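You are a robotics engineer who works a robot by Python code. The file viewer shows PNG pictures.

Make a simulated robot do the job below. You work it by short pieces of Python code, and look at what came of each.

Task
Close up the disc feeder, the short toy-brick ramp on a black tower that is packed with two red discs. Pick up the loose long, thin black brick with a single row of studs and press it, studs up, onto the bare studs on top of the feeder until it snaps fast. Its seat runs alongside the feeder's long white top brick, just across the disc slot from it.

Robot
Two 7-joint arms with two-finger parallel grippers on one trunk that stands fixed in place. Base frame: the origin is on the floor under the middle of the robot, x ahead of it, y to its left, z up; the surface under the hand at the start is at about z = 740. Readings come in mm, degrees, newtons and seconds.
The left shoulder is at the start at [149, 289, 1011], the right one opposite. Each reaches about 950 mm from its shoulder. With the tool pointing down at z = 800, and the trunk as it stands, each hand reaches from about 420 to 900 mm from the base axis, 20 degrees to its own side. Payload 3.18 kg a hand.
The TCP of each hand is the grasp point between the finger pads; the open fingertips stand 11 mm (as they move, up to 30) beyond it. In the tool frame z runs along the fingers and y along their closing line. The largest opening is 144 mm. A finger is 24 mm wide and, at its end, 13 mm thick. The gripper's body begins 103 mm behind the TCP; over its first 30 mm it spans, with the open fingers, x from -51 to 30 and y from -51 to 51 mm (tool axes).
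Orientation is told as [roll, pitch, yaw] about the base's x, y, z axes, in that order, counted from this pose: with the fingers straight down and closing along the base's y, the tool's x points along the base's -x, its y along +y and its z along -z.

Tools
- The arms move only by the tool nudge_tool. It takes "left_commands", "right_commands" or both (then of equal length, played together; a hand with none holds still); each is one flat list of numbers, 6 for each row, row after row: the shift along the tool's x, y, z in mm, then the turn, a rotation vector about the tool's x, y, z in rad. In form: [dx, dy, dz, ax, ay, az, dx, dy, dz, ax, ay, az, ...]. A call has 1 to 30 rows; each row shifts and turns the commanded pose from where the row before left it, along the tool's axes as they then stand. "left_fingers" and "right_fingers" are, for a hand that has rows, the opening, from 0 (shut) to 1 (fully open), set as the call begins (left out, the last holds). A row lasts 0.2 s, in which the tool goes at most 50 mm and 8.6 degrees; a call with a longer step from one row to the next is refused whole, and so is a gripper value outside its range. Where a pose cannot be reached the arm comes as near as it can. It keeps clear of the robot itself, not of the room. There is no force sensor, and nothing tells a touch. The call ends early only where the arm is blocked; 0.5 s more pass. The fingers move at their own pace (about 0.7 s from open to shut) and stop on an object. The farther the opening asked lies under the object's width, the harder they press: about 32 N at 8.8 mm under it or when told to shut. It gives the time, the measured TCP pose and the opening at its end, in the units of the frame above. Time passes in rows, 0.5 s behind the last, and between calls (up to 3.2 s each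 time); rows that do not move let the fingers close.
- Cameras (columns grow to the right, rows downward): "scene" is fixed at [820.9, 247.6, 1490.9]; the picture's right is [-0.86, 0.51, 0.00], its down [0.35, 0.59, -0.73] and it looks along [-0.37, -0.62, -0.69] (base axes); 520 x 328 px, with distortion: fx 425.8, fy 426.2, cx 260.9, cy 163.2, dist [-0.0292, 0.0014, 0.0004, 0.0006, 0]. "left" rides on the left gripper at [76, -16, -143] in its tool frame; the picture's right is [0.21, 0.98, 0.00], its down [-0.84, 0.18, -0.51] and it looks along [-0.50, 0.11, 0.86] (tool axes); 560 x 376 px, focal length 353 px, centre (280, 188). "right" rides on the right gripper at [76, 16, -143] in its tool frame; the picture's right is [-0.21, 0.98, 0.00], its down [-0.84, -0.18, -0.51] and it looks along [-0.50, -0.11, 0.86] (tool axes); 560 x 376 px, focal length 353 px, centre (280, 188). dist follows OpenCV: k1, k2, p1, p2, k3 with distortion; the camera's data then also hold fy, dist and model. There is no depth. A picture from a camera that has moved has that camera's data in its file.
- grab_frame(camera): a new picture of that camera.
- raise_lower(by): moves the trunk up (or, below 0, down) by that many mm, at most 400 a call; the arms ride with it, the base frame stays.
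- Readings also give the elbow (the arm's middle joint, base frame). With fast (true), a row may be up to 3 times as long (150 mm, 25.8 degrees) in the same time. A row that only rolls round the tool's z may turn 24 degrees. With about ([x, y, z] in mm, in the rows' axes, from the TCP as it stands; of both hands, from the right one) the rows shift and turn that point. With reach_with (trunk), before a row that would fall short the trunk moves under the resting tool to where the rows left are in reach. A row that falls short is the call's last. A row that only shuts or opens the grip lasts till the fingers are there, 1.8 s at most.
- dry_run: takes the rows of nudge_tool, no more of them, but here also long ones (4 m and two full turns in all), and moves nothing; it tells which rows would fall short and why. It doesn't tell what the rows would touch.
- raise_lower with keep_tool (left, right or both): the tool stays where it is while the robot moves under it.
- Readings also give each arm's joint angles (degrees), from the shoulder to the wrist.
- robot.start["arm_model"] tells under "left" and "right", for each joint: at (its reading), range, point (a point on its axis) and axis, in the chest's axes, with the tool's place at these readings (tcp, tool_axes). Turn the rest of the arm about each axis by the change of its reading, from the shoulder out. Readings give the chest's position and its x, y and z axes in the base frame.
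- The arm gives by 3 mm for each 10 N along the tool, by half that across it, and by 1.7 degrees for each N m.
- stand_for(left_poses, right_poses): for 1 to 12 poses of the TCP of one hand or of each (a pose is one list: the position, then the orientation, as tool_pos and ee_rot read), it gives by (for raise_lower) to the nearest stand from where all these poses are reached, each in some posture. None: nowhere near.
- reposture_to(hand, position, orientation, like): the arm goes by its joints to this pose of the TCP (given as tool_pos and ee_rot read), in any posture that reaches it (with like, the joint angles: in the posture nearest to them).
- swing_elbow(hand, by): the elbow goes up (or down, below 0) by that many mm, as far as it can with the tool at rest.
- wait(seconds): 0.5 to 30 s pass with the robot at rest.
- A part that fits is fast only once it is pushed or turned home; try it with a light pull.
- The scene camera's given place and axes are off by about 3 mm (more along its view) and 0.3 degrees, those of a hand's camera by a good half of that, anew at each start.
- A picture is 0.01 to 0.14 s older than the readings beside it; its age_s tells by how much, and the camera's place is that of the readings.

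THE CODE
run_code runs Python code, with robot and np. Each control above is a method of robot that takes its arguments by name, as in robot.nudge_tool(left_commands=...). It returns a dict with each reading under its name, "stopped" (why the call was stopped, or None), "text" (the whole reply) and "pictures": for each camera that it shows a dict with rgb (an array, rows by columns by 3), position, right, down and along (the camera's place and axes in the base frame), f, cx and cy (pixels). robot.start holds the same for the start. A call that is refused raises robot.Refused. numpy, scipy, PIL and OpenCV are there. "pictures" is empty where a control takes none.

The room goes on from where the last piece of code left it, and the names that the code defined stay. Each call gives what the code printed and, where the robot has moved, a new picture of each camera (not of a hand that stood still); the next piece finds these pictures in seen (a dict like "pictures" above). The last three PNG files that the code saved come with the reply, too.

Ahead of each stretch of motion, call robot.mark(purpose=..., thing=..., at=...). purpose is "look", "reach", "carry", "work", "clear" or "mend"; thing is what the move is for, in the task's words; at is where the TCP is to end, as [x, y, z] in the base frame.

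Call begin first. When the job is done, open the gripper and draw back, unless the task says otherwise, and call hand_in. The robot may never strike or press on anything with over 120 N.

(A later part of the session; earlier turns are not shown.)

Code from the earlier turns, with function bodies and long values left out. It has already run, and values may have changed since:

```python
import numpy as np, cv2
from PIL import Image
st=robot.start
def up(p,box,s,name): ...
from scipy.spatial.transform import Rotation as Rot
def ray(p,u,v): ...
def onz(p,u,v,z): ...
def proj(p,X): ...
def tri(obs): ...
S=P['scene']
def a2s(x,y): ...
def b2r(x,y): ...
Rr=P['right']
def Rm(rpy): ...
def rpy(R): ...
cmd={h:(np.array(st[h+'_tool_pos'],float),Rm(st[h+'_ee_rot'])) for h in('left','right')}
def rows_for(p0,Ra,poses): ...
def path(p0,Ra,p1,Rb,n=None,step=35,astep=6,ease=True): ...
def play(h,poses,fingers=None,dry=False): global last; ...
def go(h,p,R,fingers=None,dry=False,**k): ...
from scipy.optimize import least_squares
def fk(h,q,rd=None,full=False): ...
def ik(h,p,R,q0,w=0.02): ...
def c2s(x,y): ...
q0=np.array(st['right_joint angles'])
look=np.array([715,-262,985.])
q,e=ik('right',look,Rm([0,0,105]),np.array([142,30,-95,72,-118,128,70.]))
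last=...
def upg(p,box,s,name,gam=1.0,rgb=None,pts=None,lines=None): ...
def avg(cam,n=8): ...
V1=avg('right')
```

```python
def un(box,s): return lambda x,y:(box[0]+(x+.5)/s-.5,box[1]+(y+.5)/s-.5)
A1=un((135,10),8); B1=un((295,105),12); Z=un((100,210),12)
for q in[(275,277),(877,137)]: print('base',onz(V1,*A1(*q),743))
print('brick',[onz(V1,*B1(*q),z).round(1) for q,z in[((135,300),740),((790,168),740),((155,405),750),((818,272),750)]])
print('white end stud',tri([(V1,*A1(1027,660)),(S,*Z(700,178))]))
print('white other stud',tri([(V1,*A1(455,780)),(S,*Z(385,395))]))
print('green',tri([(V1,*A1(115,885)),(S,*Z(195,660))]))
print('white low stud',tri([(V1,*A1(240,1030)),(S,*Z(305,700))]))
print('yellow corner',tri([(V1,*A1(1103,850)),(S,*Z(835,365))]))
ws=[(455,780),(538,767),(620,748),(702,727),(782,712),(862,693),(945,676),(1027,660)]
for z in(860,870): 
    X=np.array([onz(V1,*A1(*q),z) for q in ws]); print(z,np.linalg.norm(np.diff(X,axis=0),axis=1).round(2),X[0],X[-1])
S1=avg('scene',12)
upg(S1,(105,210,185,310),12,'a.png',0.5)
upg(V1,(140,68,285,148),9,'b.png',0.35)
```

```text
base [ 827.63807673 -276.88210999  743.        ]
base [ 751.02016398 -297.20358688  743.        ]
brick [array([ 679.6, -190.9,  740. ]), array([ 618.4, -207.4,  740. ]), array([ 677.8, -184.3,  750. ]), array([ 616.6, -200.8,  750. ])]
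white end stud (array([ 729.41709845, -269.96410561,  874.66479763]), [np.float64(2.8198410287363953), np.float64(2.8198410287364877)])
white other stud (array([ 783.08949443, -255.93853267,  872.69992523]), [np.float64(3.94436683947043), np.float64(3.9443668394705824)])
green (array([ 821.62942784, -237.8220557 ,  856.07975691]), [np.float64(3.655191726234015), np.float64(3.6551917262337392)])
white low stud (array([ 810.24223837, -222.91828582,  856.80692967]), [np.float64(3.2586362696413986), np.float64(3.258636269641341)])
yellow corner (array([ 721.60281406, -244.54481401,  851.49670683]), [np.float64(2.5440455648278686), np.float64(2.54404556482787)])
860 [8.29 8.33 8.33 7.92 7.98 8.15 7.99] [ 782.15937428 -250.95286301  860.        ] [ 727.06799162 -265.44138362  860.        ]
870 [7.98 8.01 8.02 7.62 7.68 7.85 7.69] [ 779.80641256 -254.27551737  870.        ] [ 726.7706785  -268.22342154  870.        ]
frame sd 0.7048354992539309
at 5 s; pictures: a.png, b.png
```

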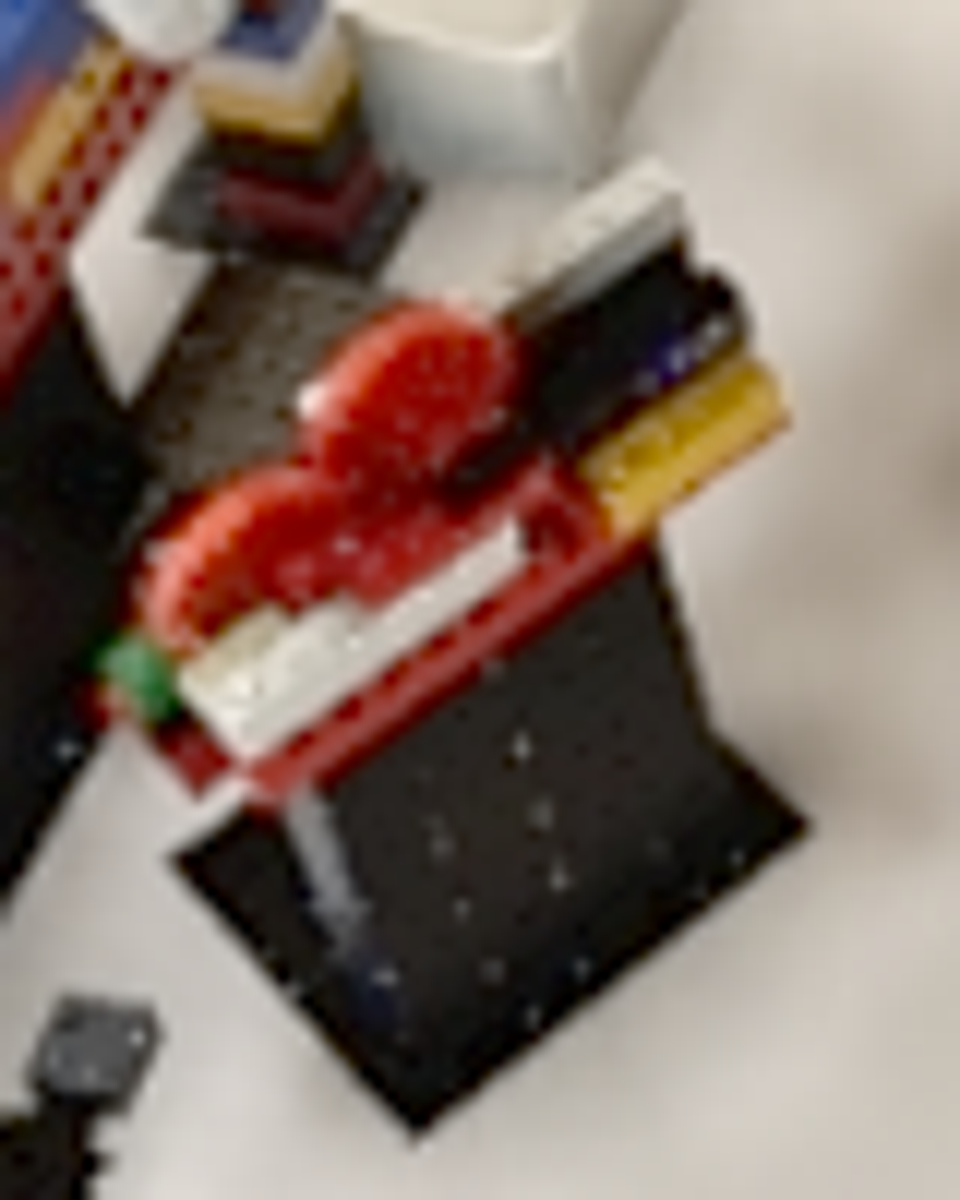

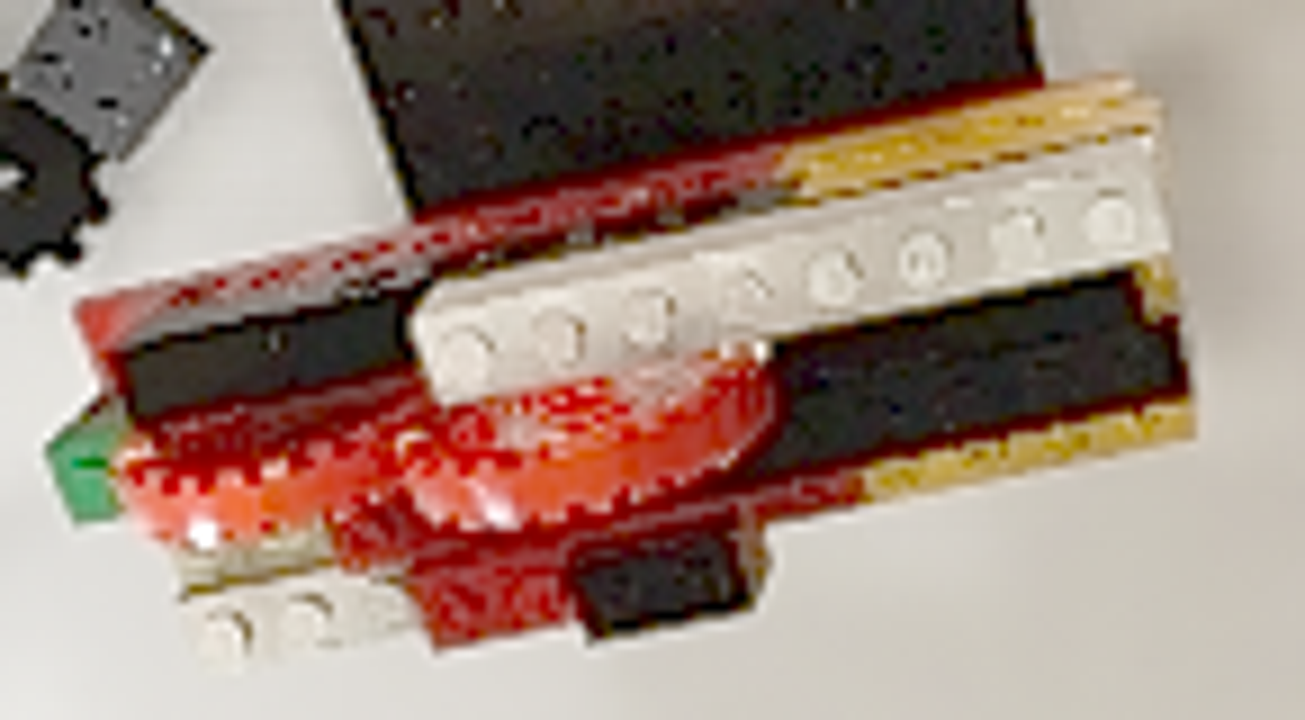

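```python
robot.mark(purpose='reach',thing='loose long thin black brick',at=[732,-188,912])
r=go('right',[732,-188,912],Rm([0,0,190]),astep=7)
print(r['right_joint angles'])
V2=avg('right')
print({k:v for k,v in V2.items() if k!='rgb'})
c=proj(V2,np.array([770,-250,860.]))[0]; print(c)
bx=(int(c[0])-70,max(0,int(c[1])-95),int(c[0])+70,max(0,int(c[1])-95)+190)
upg(V2,bx,7,'a.png',0.5); print(bx)
```

```text
t 8.2 stopped None pos [731.7, -189.6, 912.3] rot [0.1, 0.0, -170.0] open 143.6 | cmd [ 732. -188.  912.] [   0.    0. -170.]
[138.5, 23.2, -100.3, 69.4, -111.0, 116.3, -3.6]
frame sd 5.611068024700245
{'position': array([ 809.2, -190. , 1054.6]), 'right': array([-0.0346, -0.9994,  0.0039]), 'down': array([-0.86  ,  0.0318,  0.5093]), 'along': array([-0.509 ,  0.0142, -0.8606]), 'f': 353.0, 'cx': 280.0, 'cy': 188.0, 'age_s': 0.048}
[394.58304778  60.65644532]
(324, 0, 464, 190)
at 8 s; pictures: scene, right, a.png
```

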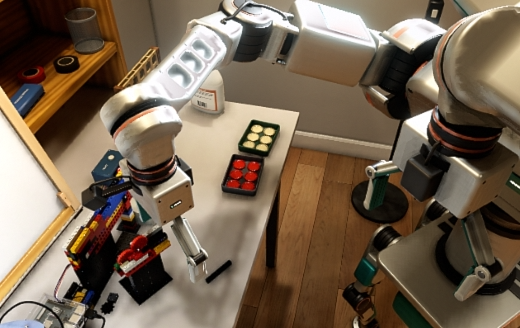

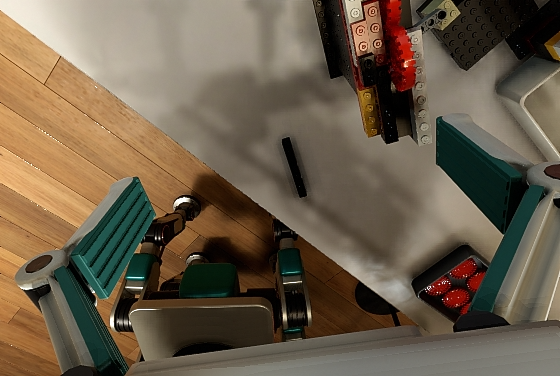

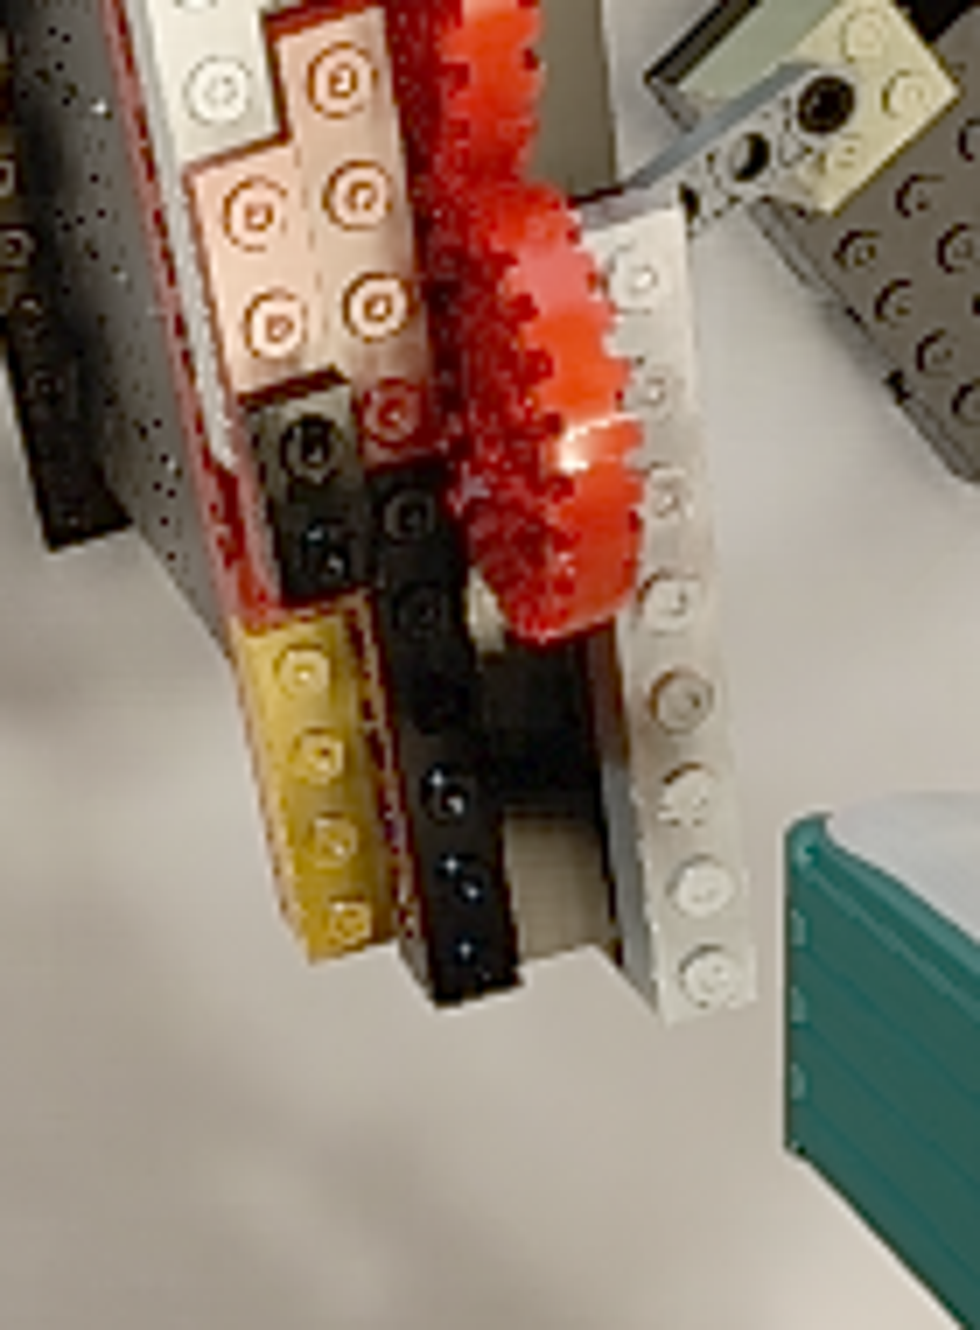

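```python
A2=un((324,0),7)
w2=[(632,277),(648,390),(660,497),(668,602),(682,702),(693,797),(702,887),(710,975)]
W=[]
for a,b in zip(ws,w2):
    X,e=tri([(V1,*A1(*a)),(V2,*A2(*b))]); W.append(X); print(X.round(1),np.round(e,2))
W=np.array(W); print('len',np.linalg.norm(W[0]-W[-1]),'yaw',np.degrees(np.arctan2(*(W[0]-W[-1])[[1,0]])))
seat2=[(340,80),(358,195),(376,308),(392,412),(408,515),(420,610),(435,703),(447,795),(460,880),(470,960)]
for z in (852,855,858,861):
    X=np.array([onz(V2,*A2(*q),z) for q in seat2]); print(z,np.linalg.norm(np.diff(X,axis=0),axis=1).round(2),X[0].round(1),X[-1].round(1))
print('white low',tri([(V1,*A1(395,1000)),(V2,*A2(217,92))]))
print('black12 corner',tri([(V1,*A1(560,1035)),(V2,*A2(243,398))]),tri([(V1,*A1(715,1000)),(V2,*A2(283,600))]))
print('red corner',tri([(V1,*A1(428,1045)),(V2,*A2(187,168))]))
print('seat end corner',tri([(V1,*A1(1097,815)),(V2,*A2(438,1008))]))
print('yellow corner',tri([(V1,*A1(1105,852)),(V2,*A2(312,963))]))
V2=avg('right',24)
upg(V2,(350,40,445,155),10,'a.png',0.4)
upg(V2,(270,125,320,210),12,'b.png',0.4)
```

```text
[ 780.8 -254.6  869.6] [1.04 1.04]
[ 773.1 -256.6  870.2] [1.32 1.32]
[ 765.5 -258.8  869.8] [1.39 1.39]
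[ 757.8 -260.9  869.2] [1.27 1.27]
[ 750.3 -262.9  869.9] [1.32 1.32]
[ 742.9 -265.1  869.9] [1.25 1.25]
[ 735.4 -267.1  869.8] [1.33 1.33]
[ 727.9 -269.   869.9] [1.33 1.33]
len 54.85610103250551 yaw 15.13952253938756
852 [8.1  8.32 7.97 8.23 7.83 8.05 8.2  7.92 7.67] [ 793.4 -237.7  852. ] [ 723.5 -256.   852. ]
855 [7.98 8.2  7.85 8.1  7.72 7.93 8.08 7.8  7.56] [ 793.7 -237.   855. ] [ 724.7 -255.   855. ]
858 [7.86 8.07 7.73 7.98 7.6  7.81 7.96 7.68 7.44] [ 793.9 -236.3  858. ] [ 726. -254.  858.]
861 [7.74 7.95 7.62 7.86 7.48 7.69 7.84 7.57 7.33] [ 794.1 -235.6  861. ] [ 727.3 -253.   861. ]
white low (array([ 792.06325398, -227.10160827,  856.75062223]), [np.float64(1.4549862853951983), np.float64(1.4549862853949247)])
black12 corner (array([ 773.09571741, -228.53202401,  867.14102566]), [np.float64(1.245938449221676), np.float64(1.2459384492216048)]) (array([ 757.98275281, -232.78453613,  866.13627236]), [np.float64(1.4902883053169762), np.float64(1.4902883053170808)])
red corner (array([ 787.74649379, -224.41969028,  861.67221168]), [np.float64(1.3606599150573493), np.float64(1.3606599150573435)])
seat end corner (array([ 720.84107328, -250.96075862,  858.66024068]), [np.float64(1.2627670353829021), np.float64(1.2627670353828482)])
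yellow corner (array([ 719.97182713, -242.93126501,  846.04673883]), [np.float64(1.3708636774317366), np.float64(1.3708636774316267)])
frame sd 4.104904114923329
at 8 s; pictures: a.png, b.png
```

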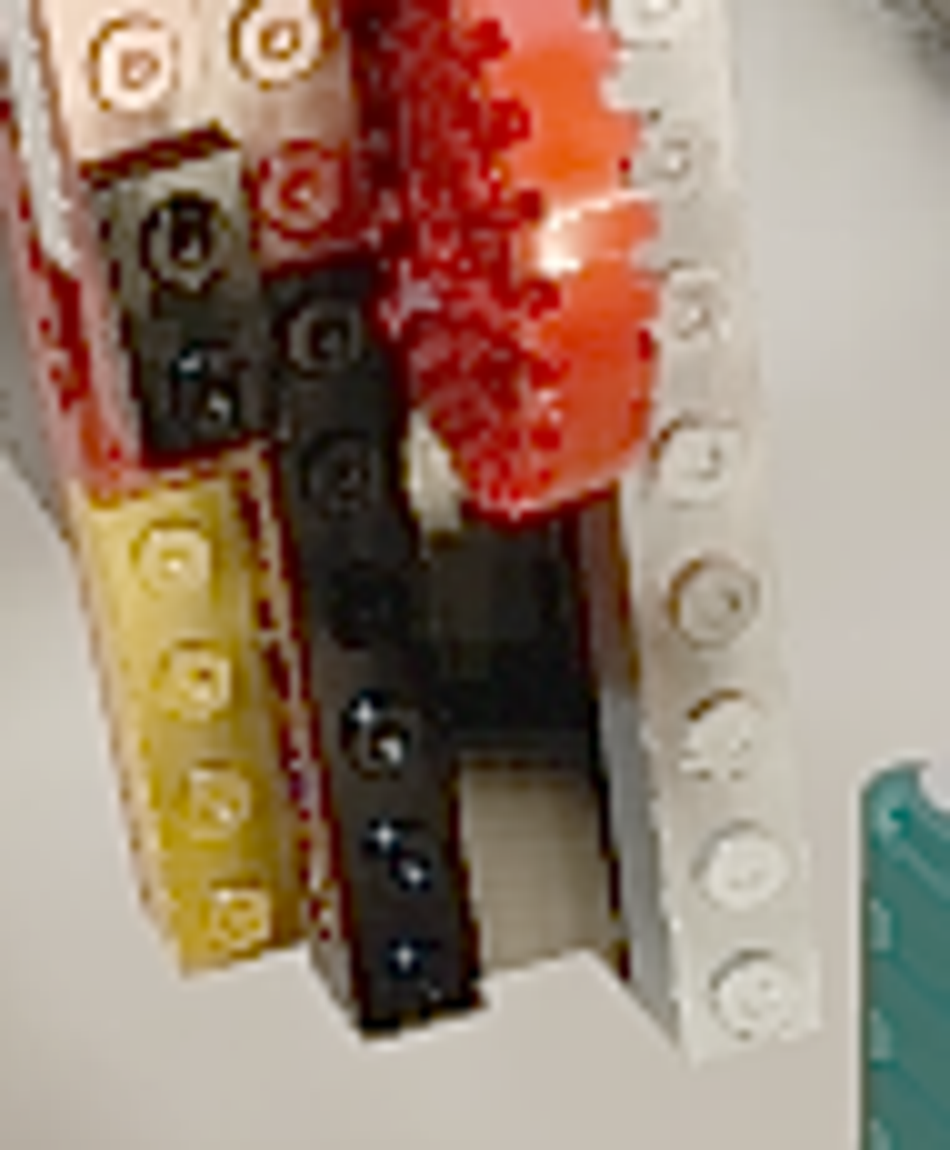

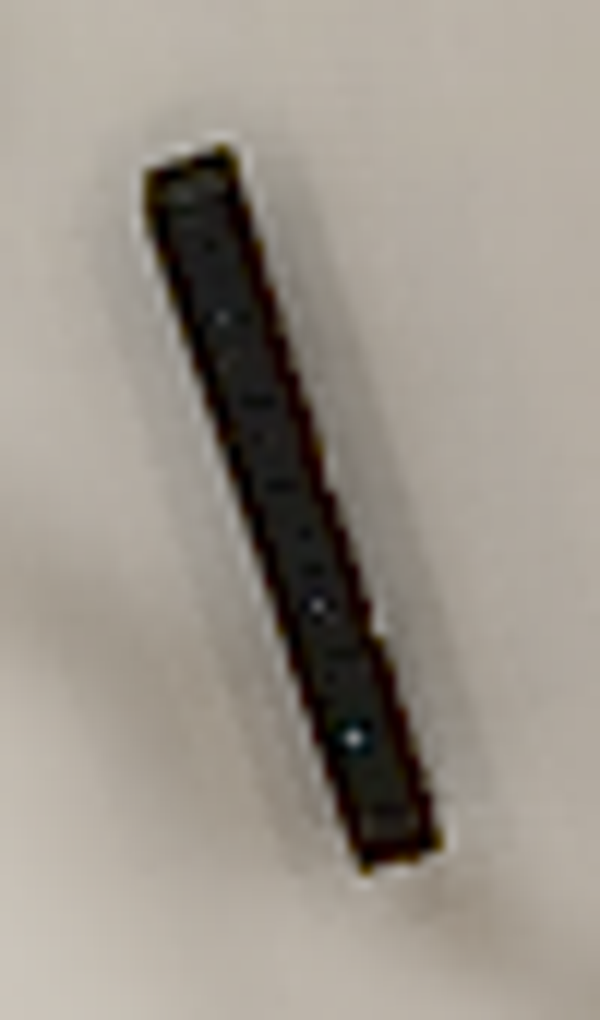

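```python
# tool-frame camera (nominal) from the readings
def toolpose(r,h='right'): return np.array(r[h+'_tool_pos'],float),Rm(r[h+'_ee_rot'])
tp,tR=toolpose(last)
Cn=tR.T@(V2['position']-tp); An=tR.T@np.c_[V2['right'],V2['down'],V2['along']]
print(Cn,An.round(4))
tp0,tR0=toolpose(st); print(tR0.T@(Rr['position']-tp0),(tR0.T@np.c_[Rr['right'],Rr['down'],Rr['along']]).round(4))
upg(V2,(425,100,545,260),7,'a.png',0.7)
upg(V2,(60,165,170,310),7,'b.png',0.7)
def camtool(p): return dict(p,position=Cn,right=An[:,0],down=An[:,1],along=An[:,2])
def onplane(p,u,v,n,d0):
    o,d=ray(p,u,v); n=np.array(n,float); return o+d*(d0-o@n)/(d@n)
Tc=camtool(V2)
for q in[(436,117),(436,163.5)]: print(onplane(Tc,*q,[0,1,0],71.8))
for q in[(138,178),(156,213)]: print(onplane(Tc,*q,[0,1,0],-71.8))
```

```text
[  76.25314159   14.099996   -142.27560758] [[-0.2076 -0.8414 -0.4988]
 [ 0.9782 -0.1798 -0.1039]
 [-0.0022 -0.5096  0.8604]]
[  76.95047499   17.         -143.0345217 ] [[-2.085e-01 -8.441e-01 -4.940e-01]
 [ 9.780e-01 -1.795e-01 -1.060e-01]
 [ 8.000e-04 -5.052e-01  8.630e-01]]
[ 9.57403399 71.8         9.96605685]
[-13.81773128  71.8          9.17893352]
[  7.94826781 -71.8         10.53475514]
[-14.35674633 -71.8         11.72684395]
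at 8 s; pictures: a.png, b.png
```

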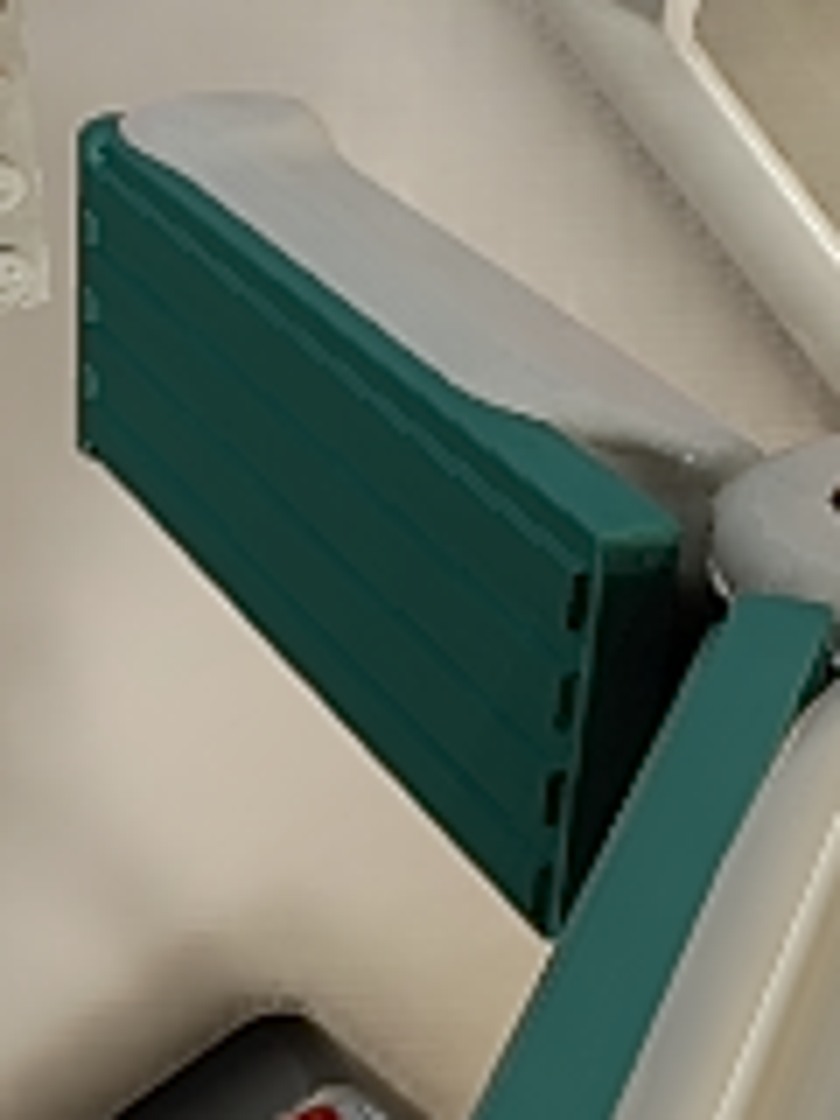

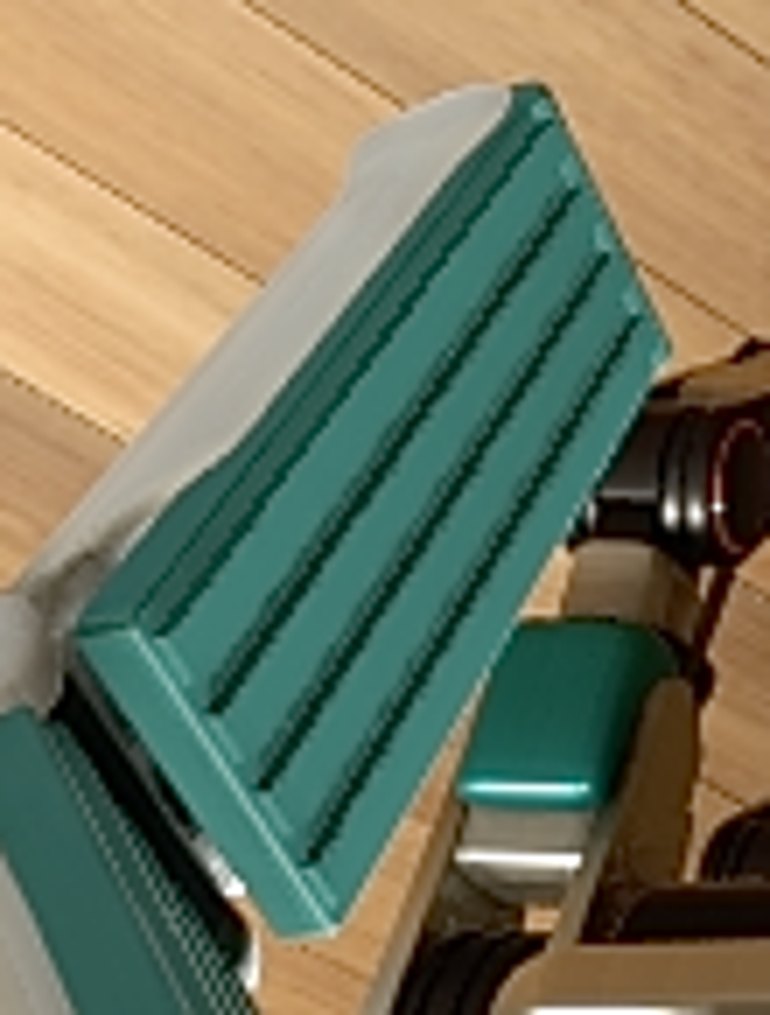

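```python
def Rc(p):
    M=np.c_[p['right'],p['down'],p['along']]; U,_,Vt=np.linalg.svd(M); return U@Vt
for p,(pp,RR) in [(V1,([715,-262,985],Rm([0,0,105]))),(V2,([732,-188,912],Rm([0,0,190])))]:
    print((RR.T@(p['position']-pp)).round(2),(RR.T@Rc(p)).round(4).T.ravel())
al=np.array([-0.4966,-0.1056,0.8616]); rt=np.array([-0.208,0.978,0]); rt/=np.linalg.norm(rt); al-=rt*(al@rt); al/=np.linalg.norm(al)
An=np.c_[rt,np.cross(al,rt),al]; Cn=np.array([76.2,16.1,-143.]); print(An.T)
def tool_of(p):
    R=Rc(p)@An.T; return p['position']-R@Cn,R
for p in(Rr,V1,V2): a,b=tool_of(p); print(a.round(2),rpy(b).round(2))
V1h=V1
upg(V1,(180,78,280,120),13,'a.png',1.0)
upg(V2,(395,20,440,150),10,'b.png',1.0)
upg(V2,(345,0,405,150),9,'c.png',0.6)
```

```text
[  76.4    16.23 -143.  ] [-0.208   0.9781 -0.0041 -0.841  -0.181  -0.5098 -0.4994 -0.1026  0.8603]
[  75.68   15.38 -142.6 ] [-0.2076  0.9782 -0.0039 -0.8414 -0.1806 -0.5093 -0.4989 -0.1024  0.8606]
[[-0.20802621  0.97812325  0.        ]
 [-0.84270149 -0.17922486 -0.50767375]
 [-0.4965675  -0.10560945  0.86154939]]
[ 476.32 -491.26 1052.71] [-0.01  0.07 -0.03]
[ 714.32 -261.9   985.2 ] [  0.2   -0.19 105.  ]
[ 731.08 -187.96  911.74] [ 2.0000e-01 -1.5000e-01 -1.6998e+02]
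at 8 s; pictures: a.png, b.png, c.png
```

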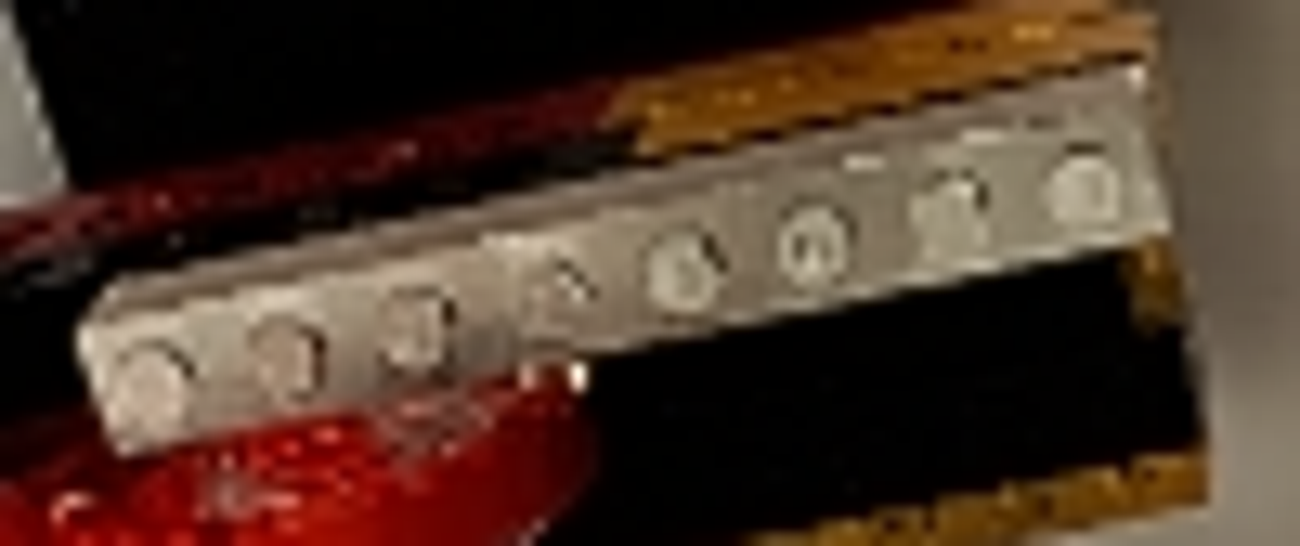

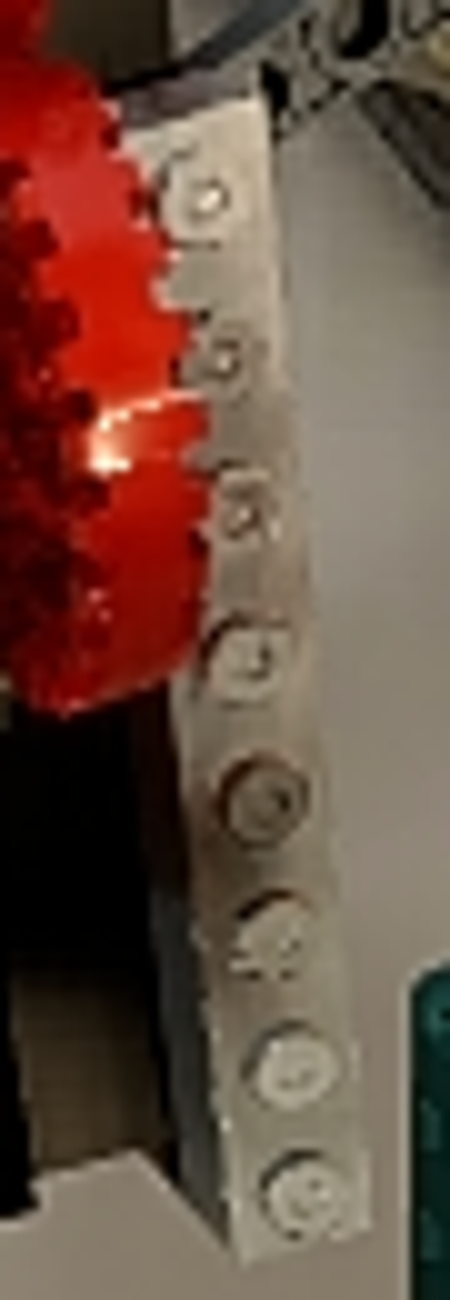

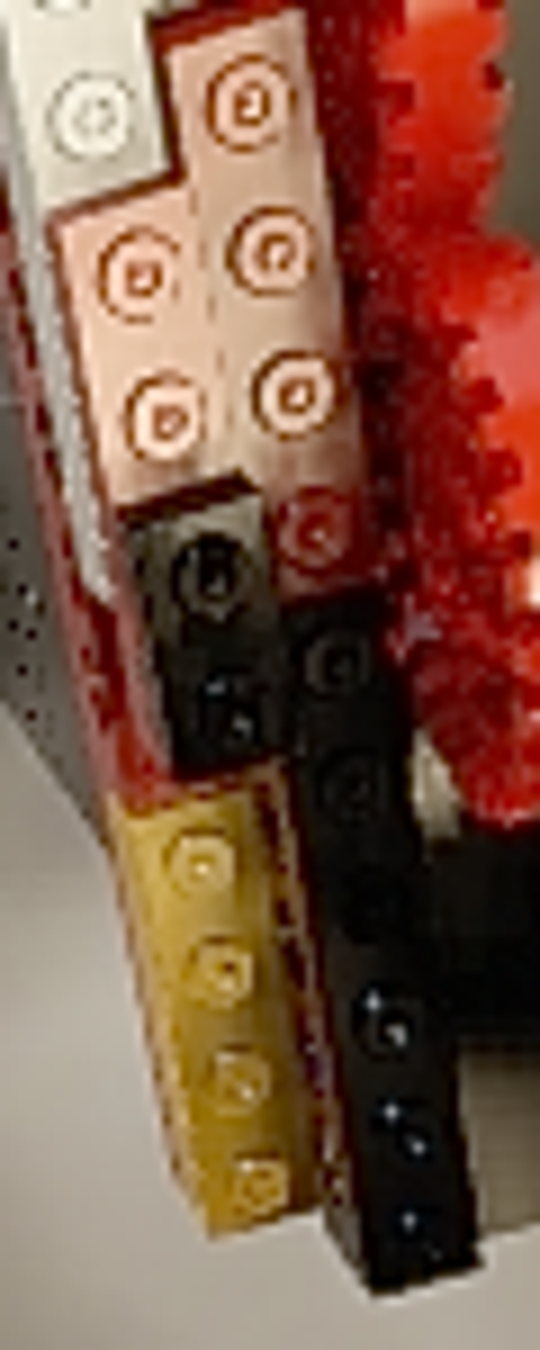

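```python
W1=un((180,78),13); W2=un((395,20),10); C2=un((345,0),9)
OBS=[] # (view name, model point fn, uv, weight)
def add(view,pt,uv,w=1.): OBS.append((view,pt,np.array(uv,float),w))
for i,q in enumerate([(1086,190),(950,215),(815,245),(685,273),(553,298),(418,330),(287,360),(155,387)]): add('V1',(4+8*i,-16,11.3),W1(*q))
add('V1',(0.1,-12.1,9.6),W1(1172,233)); add('V1',(63.9,-12.1,9.6),W1(118,460)); add('V1',(63.9,-19.9,9.6),W1(75,328),.6)
add('V1',(0.1,3.9,0),W1(1210,447),.5)
for i,q in enumerate([(308,1195),(296,1072),(282,942),(266,805),(250,663),(236,515),(218,360),(198,198)]): add('V2',(4+8*i,-16,11.3),W2(*q))
add('V2',(0.1,-12.1,9.6),W2(240,1265),.6); add('V2',(0.1,-19.9,9.6),W2(372,1230),.6); add('V2',(63.9,-19.9,9.6),W2(268,97),.6)
for i,q in [(9,(250,105)),(8,(272,253)),(7,(295,395)),(6,(315,530)),(5,(337,662)),(4,(355,788)),(2,(388,1022))]: add('V2',(4+8*i,0,1.7),C2(*q))
for i,q in [(7,(141,277)),(6,(165,418))]: add('V2',(4+8*i,8,1.7),C2(*q))
add('V2',(0.1,3.9,0),C2(372,1298),.6); add('V2',(0.1,-3.9,0),C2(482,1265),.6)
for i,q in enumerate([(258,1183),(240,1078),(222,972),(201,862)]): add('V2',(4+8*i,8,'y1'),C2(*q))
add('V2',(0.1,11.9,'y0'),C2(210,1240),.6); add('V1',(0.1,11.9,'y0'),W1(1210,503),.6)
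add('V2',(44,8,'b1'),C2(210,575),.6); add('V2',(47.9,11.9,'b0'),C2(125,530),.6); add('V2',(32.1,11.9,'b0'),C2(172,780),.6); add('V2',(47.9,4.1,'b0'),C2(256,492),.6)
add('V1',(47.9,11.9,'b0'),A1(562,1037),.6); add('V1',(32.1,11.9,'b0'),A1(715,1003),.4); add('V1',(63.9,11.9,0),A1(428,1045),.5); add('V2',(63.9,11.9,0),C2(55,225),.6)
add('V2',(68,8,'w1'),C2(92,118)); add('V1',(76,8,'w1'),A1(315,1015),.6); add('V1',(84,8,'w1'),A1(240,1030),.6)
# base plate corners (own frame offsets) and loose brick silhouette corners
add('V1',('P',0),A1(275,277),.7); add('V1',('P',1),A1(877,137),.7)
add('V0',('P',1),b2r(440,485),.7); add('V0',('P',0),b2r(488,628),.5)
B2=un((270,125),12)
add('V1',('B',31.9,-3.9,0),B1(137,302),.7); add('V1',('B',-31.9,-3.9,0),B1(790,170),.7); add('V1',('B',31.9,3.9,9.6),B1(157,405),.7); add('V1',('B',-31.9,3.9,9.6),B1(816,270),.7)
add('V2',('B',31.9,3.9,0),B2(143,172),.7); add('V2',('B',31.9,-3.9,0),B2(236,145),.7); add('V2',('B',-31.9,3.9,9.6),B2(360,872),.7); add('V2',('B',-31.9,-3.9,9.6),B2(443,848),.7)
VW={'V0':Rr,'V1':V1,'V2':V2}
def Rz(d): return Rot.from_euler('z',d,degrees=True).as_matrix()
def corr(p,he,dv=np.zeros(6)):
    t,R=tool_of(p); t=t+dv[:3]; R=Rot.from_rotvec(np.radians(dv[3:])).as_matrix()@R
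    M=R@Rot.from_rotvec(np.radians(he[3:6])).as_matrix()@An
    return dict(p,position=t+R@(Cn+he[:3]),right=M[:,0],down=M[:,1],along=M[:,2])
def mp(pt,x):
    F,H,Bk,Pp=x[6:10],x[10:13],x[13:17],x[17:20]
    if pt[0]=='P': return Rz(F[3])@np.array([Pp[0]+(79.8 if pt[1]==0 else 0),Pp[1],Pp[2]])+F[:3]
    if pt[0]=='B': return Rz(Bk[3])@np.array(pt[1:])+Bk[:3]
    z=pt[2]
    if isinstance(z,str): z=H['ybw'.index(z[0])]+1.7*int(z[1])
    return Rz(F[3])@np.array([pt[0],pt[1],z])+F[:3]
def solve(x0=None,show=True,sv=(0.35,0.06)):
    names=list(VW)
    b=np.r_[np.zeros(6),720,-254,857,15.1,-12.8,6.4,-3.2,647,-196,740,15,16,-50,-115] if x0 is None else x0[:20]
    x0=np.r_[b,np.zeros(6*len(names))]
    def f(x,only=False):
        cams={n:corr(VW[n],x[:6],x[20+6*i:26+6*i]) for i,n in enumerate(names)}
        r=np.array([(proj(cams[v],mp(pt,x))[0]-uv)*w/0.35 for v,pt,uv,w in OBS])
        if only: return r,cams
        return np.r_[r.ravel(),x[:3]/1.7,x[3:6]/0.2,(x[20:].reshape(-1,6)/np.array([sv[0]]*3+[sv[1]]*3)).ravel()]
    s=least_squares(f,x0,loss='soft_l1',f_scale=2.); x=s.x
    sd=np.sqrt(np.diag(np.linalg.inv(s.jac.T@s.jac)))
    r,cams=f(x,True)
    if show:
        for n,a,b in[('handeye',0,6),('feeder',6,10),('heights',10,13),('brick',13,17),('plate',17,20)]: print(n,x[a:b].round(2),'sd',sd[a:b].round(2))
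        print(dict(zip(names,x[20:].reshape(-1,6).round(2).tolist())))
        print('rms px',np.sqrt((r**2).mean())*.35)
        for (v,pt,uv,w),e in zip(OBS,r):
            if np.linalg.norm(e)>2.2: print('  out',v,pt,(e*.35/w).round(2))
    return x,cams
X,CAM=solve()
def FW(pts,x=None):
    x=X if x is None else x; return np.array(pts,float)@Rz(x[9]).T+x[6:9]
def box(u0,u1,v0,v1,z0,z1,T=FW):
    top=[(u0,v0,z1),(u1,v0,z1),(u1,v1,z1),(u0,v1,z1),(u0,v0,z1)]; L=[top]
    if z0 is not None: L+=[[(a,b,z0) for a,b,_ in top]]+[[(a,b,z0),(a,b,z1)] for a,b,_ in top[:4]]
    return [T(l) for l in L]
def circ(u,v,z,r): a=np.linspace(0,2*np.pi,40); return FW(np.c_[u+r*np.cos(a),v+0*a,z+r*np.sin(a)])
L=box(.1,63.9,-19.9,-12.1,0,9.6)+box(.1,79.9,-3.9,3.9,None,0)+box(32.1,47.9,4.1,11.9,None,X[11])
upg(CAM['V1'],(140,68,285,148),9,'a.png',0.5,lines=L)
upg(CAM['V2'],(345,0,445,155),8,'b.png',0.5,lines=L)
```

```text
handeye [ 0.77 -1.91 -0.02  0.06  0.08 -0.05] sd [0.75 0.71 1.7  0.11 0.14 0.17]
feeder [ 721.14 -253.64  855.93   14.85] sd [0.44 0.42 1.8  0.22]
heights [-17.94  -1.48   0.02] sd [0.57 1.03 1.15]
brick [ 650.1  -197.17  741.07   15.05] sd [0.64 0.47 2.29 0.42]
plate [  20.59  -50.93 -117.86] sd [0.79 0.47 2.36]
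{'V0': [-0.01, 0.1, 0.03, 0.02, -0.0, 0.02], 'V1': [0.16, -0.14, 0.1, -0.05, 0.07, 0.03], 'V2': [-0.15, 0.03, -0.14, 0.12, 0.04, -0.04]}
rms px 3.685159082159544
  out V1 (36, -16, 11.3) [-0.59  0.53]
  out V2 (4, -16, 11.3) [-0.4  -1.07]
  out V2 (12, -16, 11.3) [-0.48 -1.58]
  out V2 (20, -16, 11.3) [-0.42 -1.91]
  out V2 (28, -16, 11.3) [-0.21 -2.09]
  out V2 (36, -16, 11.3) [-0.05 -2.36]
  out V2 (44, -16, 11.3) [-0.16 -2.65]
  out V2 (52, -16, 11.3) [ 0.06 -2.9 ]
  out V2 (60, -16, 11.3) [ 0.41 -3.16]
  out V2 (0.1, -12.1, 9.6) [-0.88 -1.38]
  out V2 (0.1, -19.9, 9.6) [-0.36 -1.49]
  out V2 (63.9, -19.9, 9.6) [-0.47 -4.29]
  out V2 (76, 0, 1.7) [ 0.31 -0.8 ]
  out V2 (20, 0, 1.7) [0.67 1.15]
  out V2 (60, 8, 1.7) [ 2.16 17.62]
  out V2 (52, 8, 1.7) [ 2.12 17.14]
  out V2 (0.1, 3.9, 0) [-0.14  1.57]
  out V2 (0.1, -3.9, 0) [0.52 1.8 ]
  out V2 (4, 8, 'y1') [-1.19  0.52]
  out V2 (12, 8, 'y1') [-1.24  0.82]
  out V2 (20, 8, 'y1') [-1.36  0.83]
  out V2 (28, 8, 'y1') [-1.22  0.85]
  out V2 (0.1, 11.9, 'y0') [-1.39  0.2 ]
  out V1 (0.1, 11.9, 'y0') [ 3.74 -2.28]
  out V2 (44, 8, 'b1') [-0.94 13.63]
  out V2 (47.9, 11.9, 'b0') [-0.38 13.07]
  out V2 (32.1, 11.9, 'b0') [-0.59 12.47]
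  out V2 (47.9, 4.1, 'b0') [-0.84 13.05]
  out V1 (47.9, 11.9, 'b0') [14.63 -7.13]
  out V1 (32.1, 11.9, 'b0') [14.08 -6.62]
  out V1 (63.9, 11.9, 0) [12.44 -3.69]
  out V2 (63.9, 11.9, 0) [ 2.4  17.58]
  out V2 (68, 8, 'w1') [ 4.88 19.44]
  out V1 (76, 8, 'w1') [10.5  -0.66]
  out V1 (84, 8, 'w1') [10.59 -0.65]
  out V2 ('B', 31.9, 3.9, 0) [-0.26 -1.15]
  out V2 ('B', 31.9, -3.9, 0) [-0.14 -1.15]
at 8 s; pictures: a.png, b.png
```

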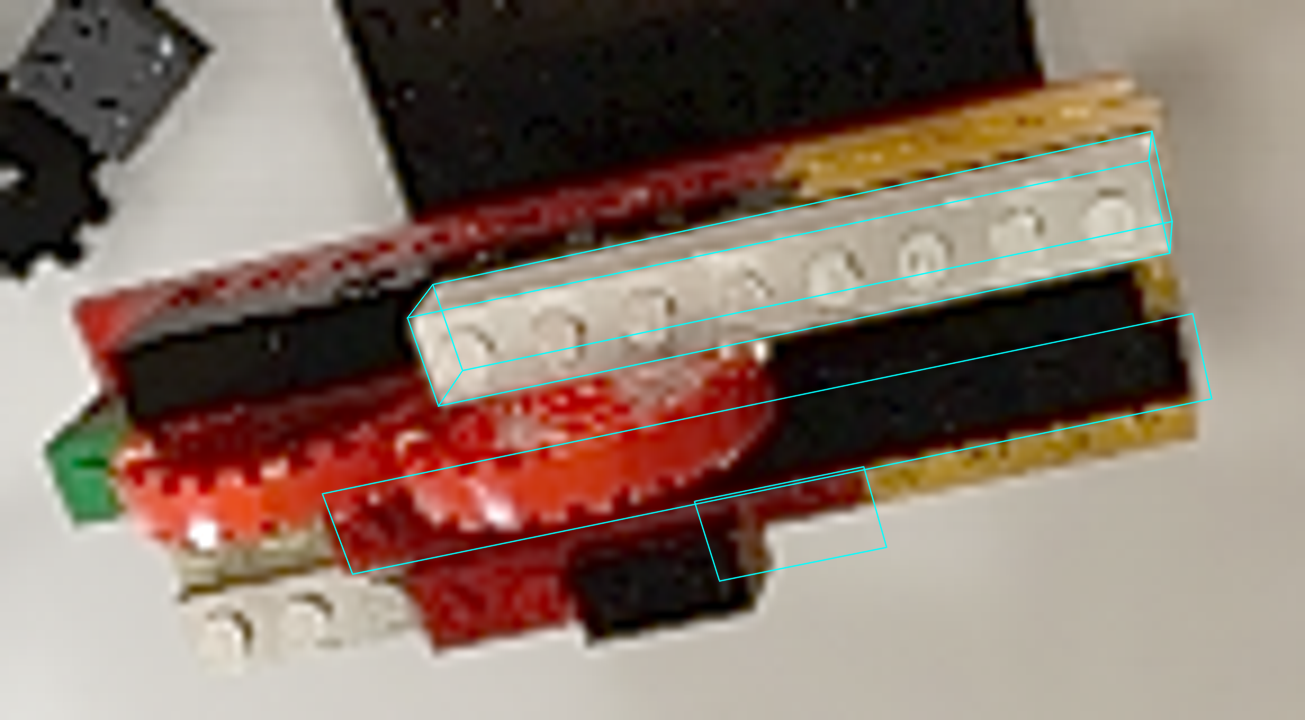

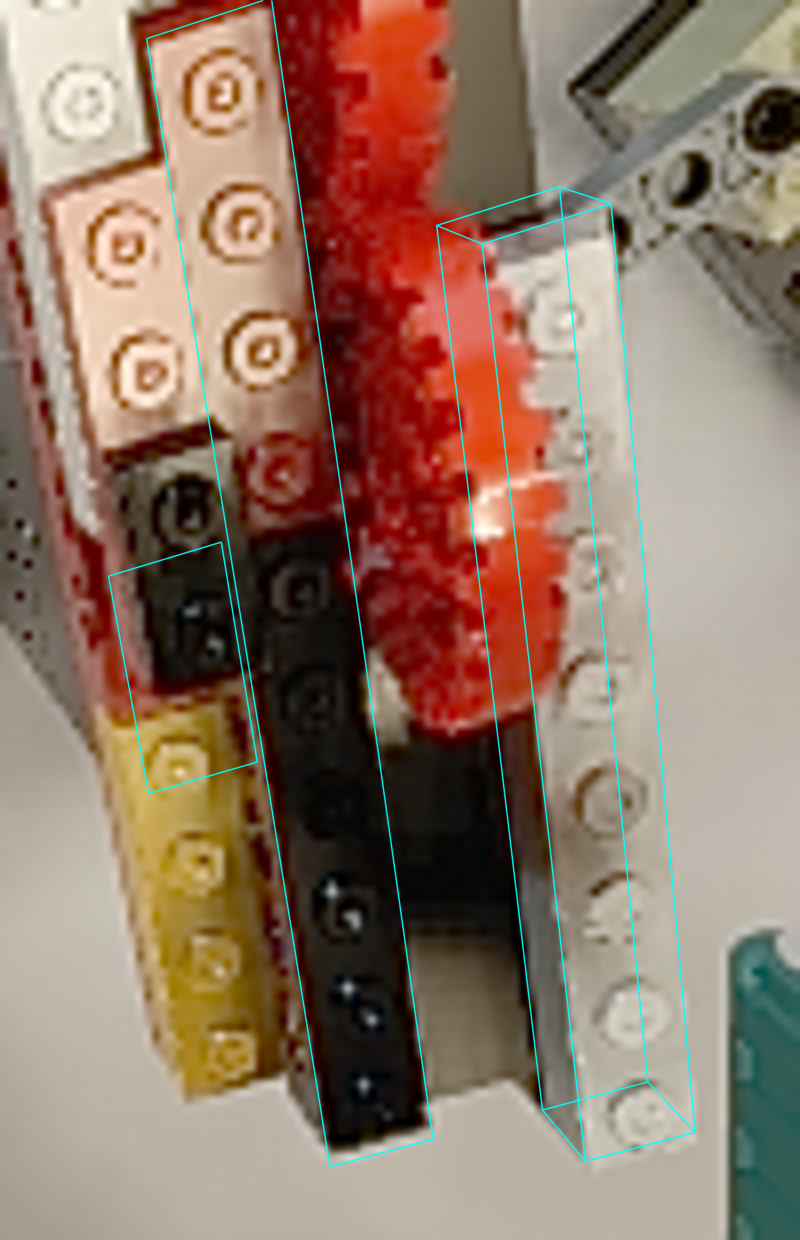

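```python
N=[]
for v,pt,uv,w in OBS:
    if pt[0] not in('P','B') and pt[1]>4 and not(isinstance(pt[2],str) and pt[2][0]=='y'): pt=(pt[0]+8,pt[1],pt[2])
    N.append((v,pt,uv,w))
OBS=N
EX=np.zeros(6)
def mp(pt,x):
    F,H,Bk,Pp=x[6:10],x[10:13],x[13:17],x[17:20]; E=x[20:26]
    if pt[0]=='P': return Rz(F[3])@np.array([Pp[0]+(79.8 if pt[1]==0 else 0),Pp[1],Pp[2]])+F[:3]
    if pt[0]=='B': return Rz(Bk[3])@np.array(pt[1:])+Bk[:3]
    z=pt[2]
    if isinstance(z,str): z=H['ybw'.index(z[0])]+1.7*int(z[1])
    q=np.array([pt[0],pt[1],z],float)
    if pt[1]<-10: q=q+E[:3]
    if pt[1]>4: q[:2]+=E[3:5]
    return Rz(F[3])@q+F[:3]
def solve(x0=None,show=True,sv=(0.35,0.06),es=(5,5,5,5,5,1)):
    names=list(VW)
    b=np.r_[np.zeros(6),720,-254,857,15.1,-12.8,6.4,-3.2,647,-196,740,15,16,-50,-115,np.zeros(6)] if x0 is None else x0[:26]
    x0=np.r_[b,np.zeros(6*len(names))]
    def f(x,only=False):
        cams={n:corr(VW[n],x[:6],x[26+6*i:32+6*i]) for i,n in enumerate(names)}
        r=np.array([(proj(cams[v],mp(pt,x))[0]-uv)*w/0.35 for v,pt,uv,w in OBS])
        if only: return r,cams
        return np.r_[r.ravel(),x[:3]/1.7,x[3:6]/0.2,x[20:26]/np.array(es),(x[26:].reshape(-1,6)/np.array([sv[0]]*3+[sv[1]]*3)).ravel()]
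    s=least_squares(f,x0,loss='soft_l1',f_scale=2.); x=s.x
    sd=np.sqrt(np.diag(np.linalg.inv(s.jac.T@s.jac)))
    r,cams=f(x,True)
    if show:
        for n,a,b in[('handeye',0,6),('feeder',6,10),('heights',10,13),('brick',13,17),('plate',17,20),('extra',20,26)]: print(n,x[a:b].round(2),'sd',sd[a:b].round(2))
        print(dict(zip(names,x[26:].reshape(-1,6).round(2).tolist())))
        print('rms px',np.sqrt((r**2).mean())*.35)
        for (v,pt,uv,w),e in zip(OBS,r):
            if np.linalg.norm(e)>2.2: print('  out',v,pt,(e*.35/w).round(2))
    return x,cams
X,CAM=solve()
E=X[20:26]
L=box(.1+E[0],63.9+E[0],-19.9+E[1],-12.1+E[1],E[2],9.6+E[2])+box(.1,79.9,-3.9,3.9,None,0)+box(40.1+E[3],55.9+E[3],4.1+E[4],11.9+E[4],None,X[11])
upg(CAM['V1'],(140,68,285,148),9,'a.png',0.5,lines=L)
upg(CAM['V2'],(345,0,445,155),8,'b.png',0.5,lines=L)
```

```text
handeye [ 2.63 -1.61 -0.   -0.08  0.08  0.28] sd [0.75 0.74 1.7  0.1  0.14 0.21]
feeder [ 722.72 -254.21  854.08   14.75] sd [0.47 0.47 1.82 0.24]
heights [-14.86   6.99  -5.25] sd [0.51 0.64 0.76]
brick [ 649.65 -197.28  736.64   14.77] sd [0.59 0.44 2.29 0.43]
plate [  17.76  -51.9  -114.99] sd [0.74 0.48 2.27]
extra [-1.97 -0.5  -0.65  1.04 -0.34  0.  ] sd [0.17 0.15 0.48 0.13 0.12 1.  ]
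{'V0': [0.06, -0.11, 0.0, -0.02, -0.01, -0.02], 'V1': [-0.19, -0.05, -0.23, -0.01, 0.03, 0.01], 'V2': [0.12, 0.17, 0.23, 0.01, -0.01, -0.01]}
rms px 0.21041988174183227
at 8 s; pictures: a.png, b.png
```

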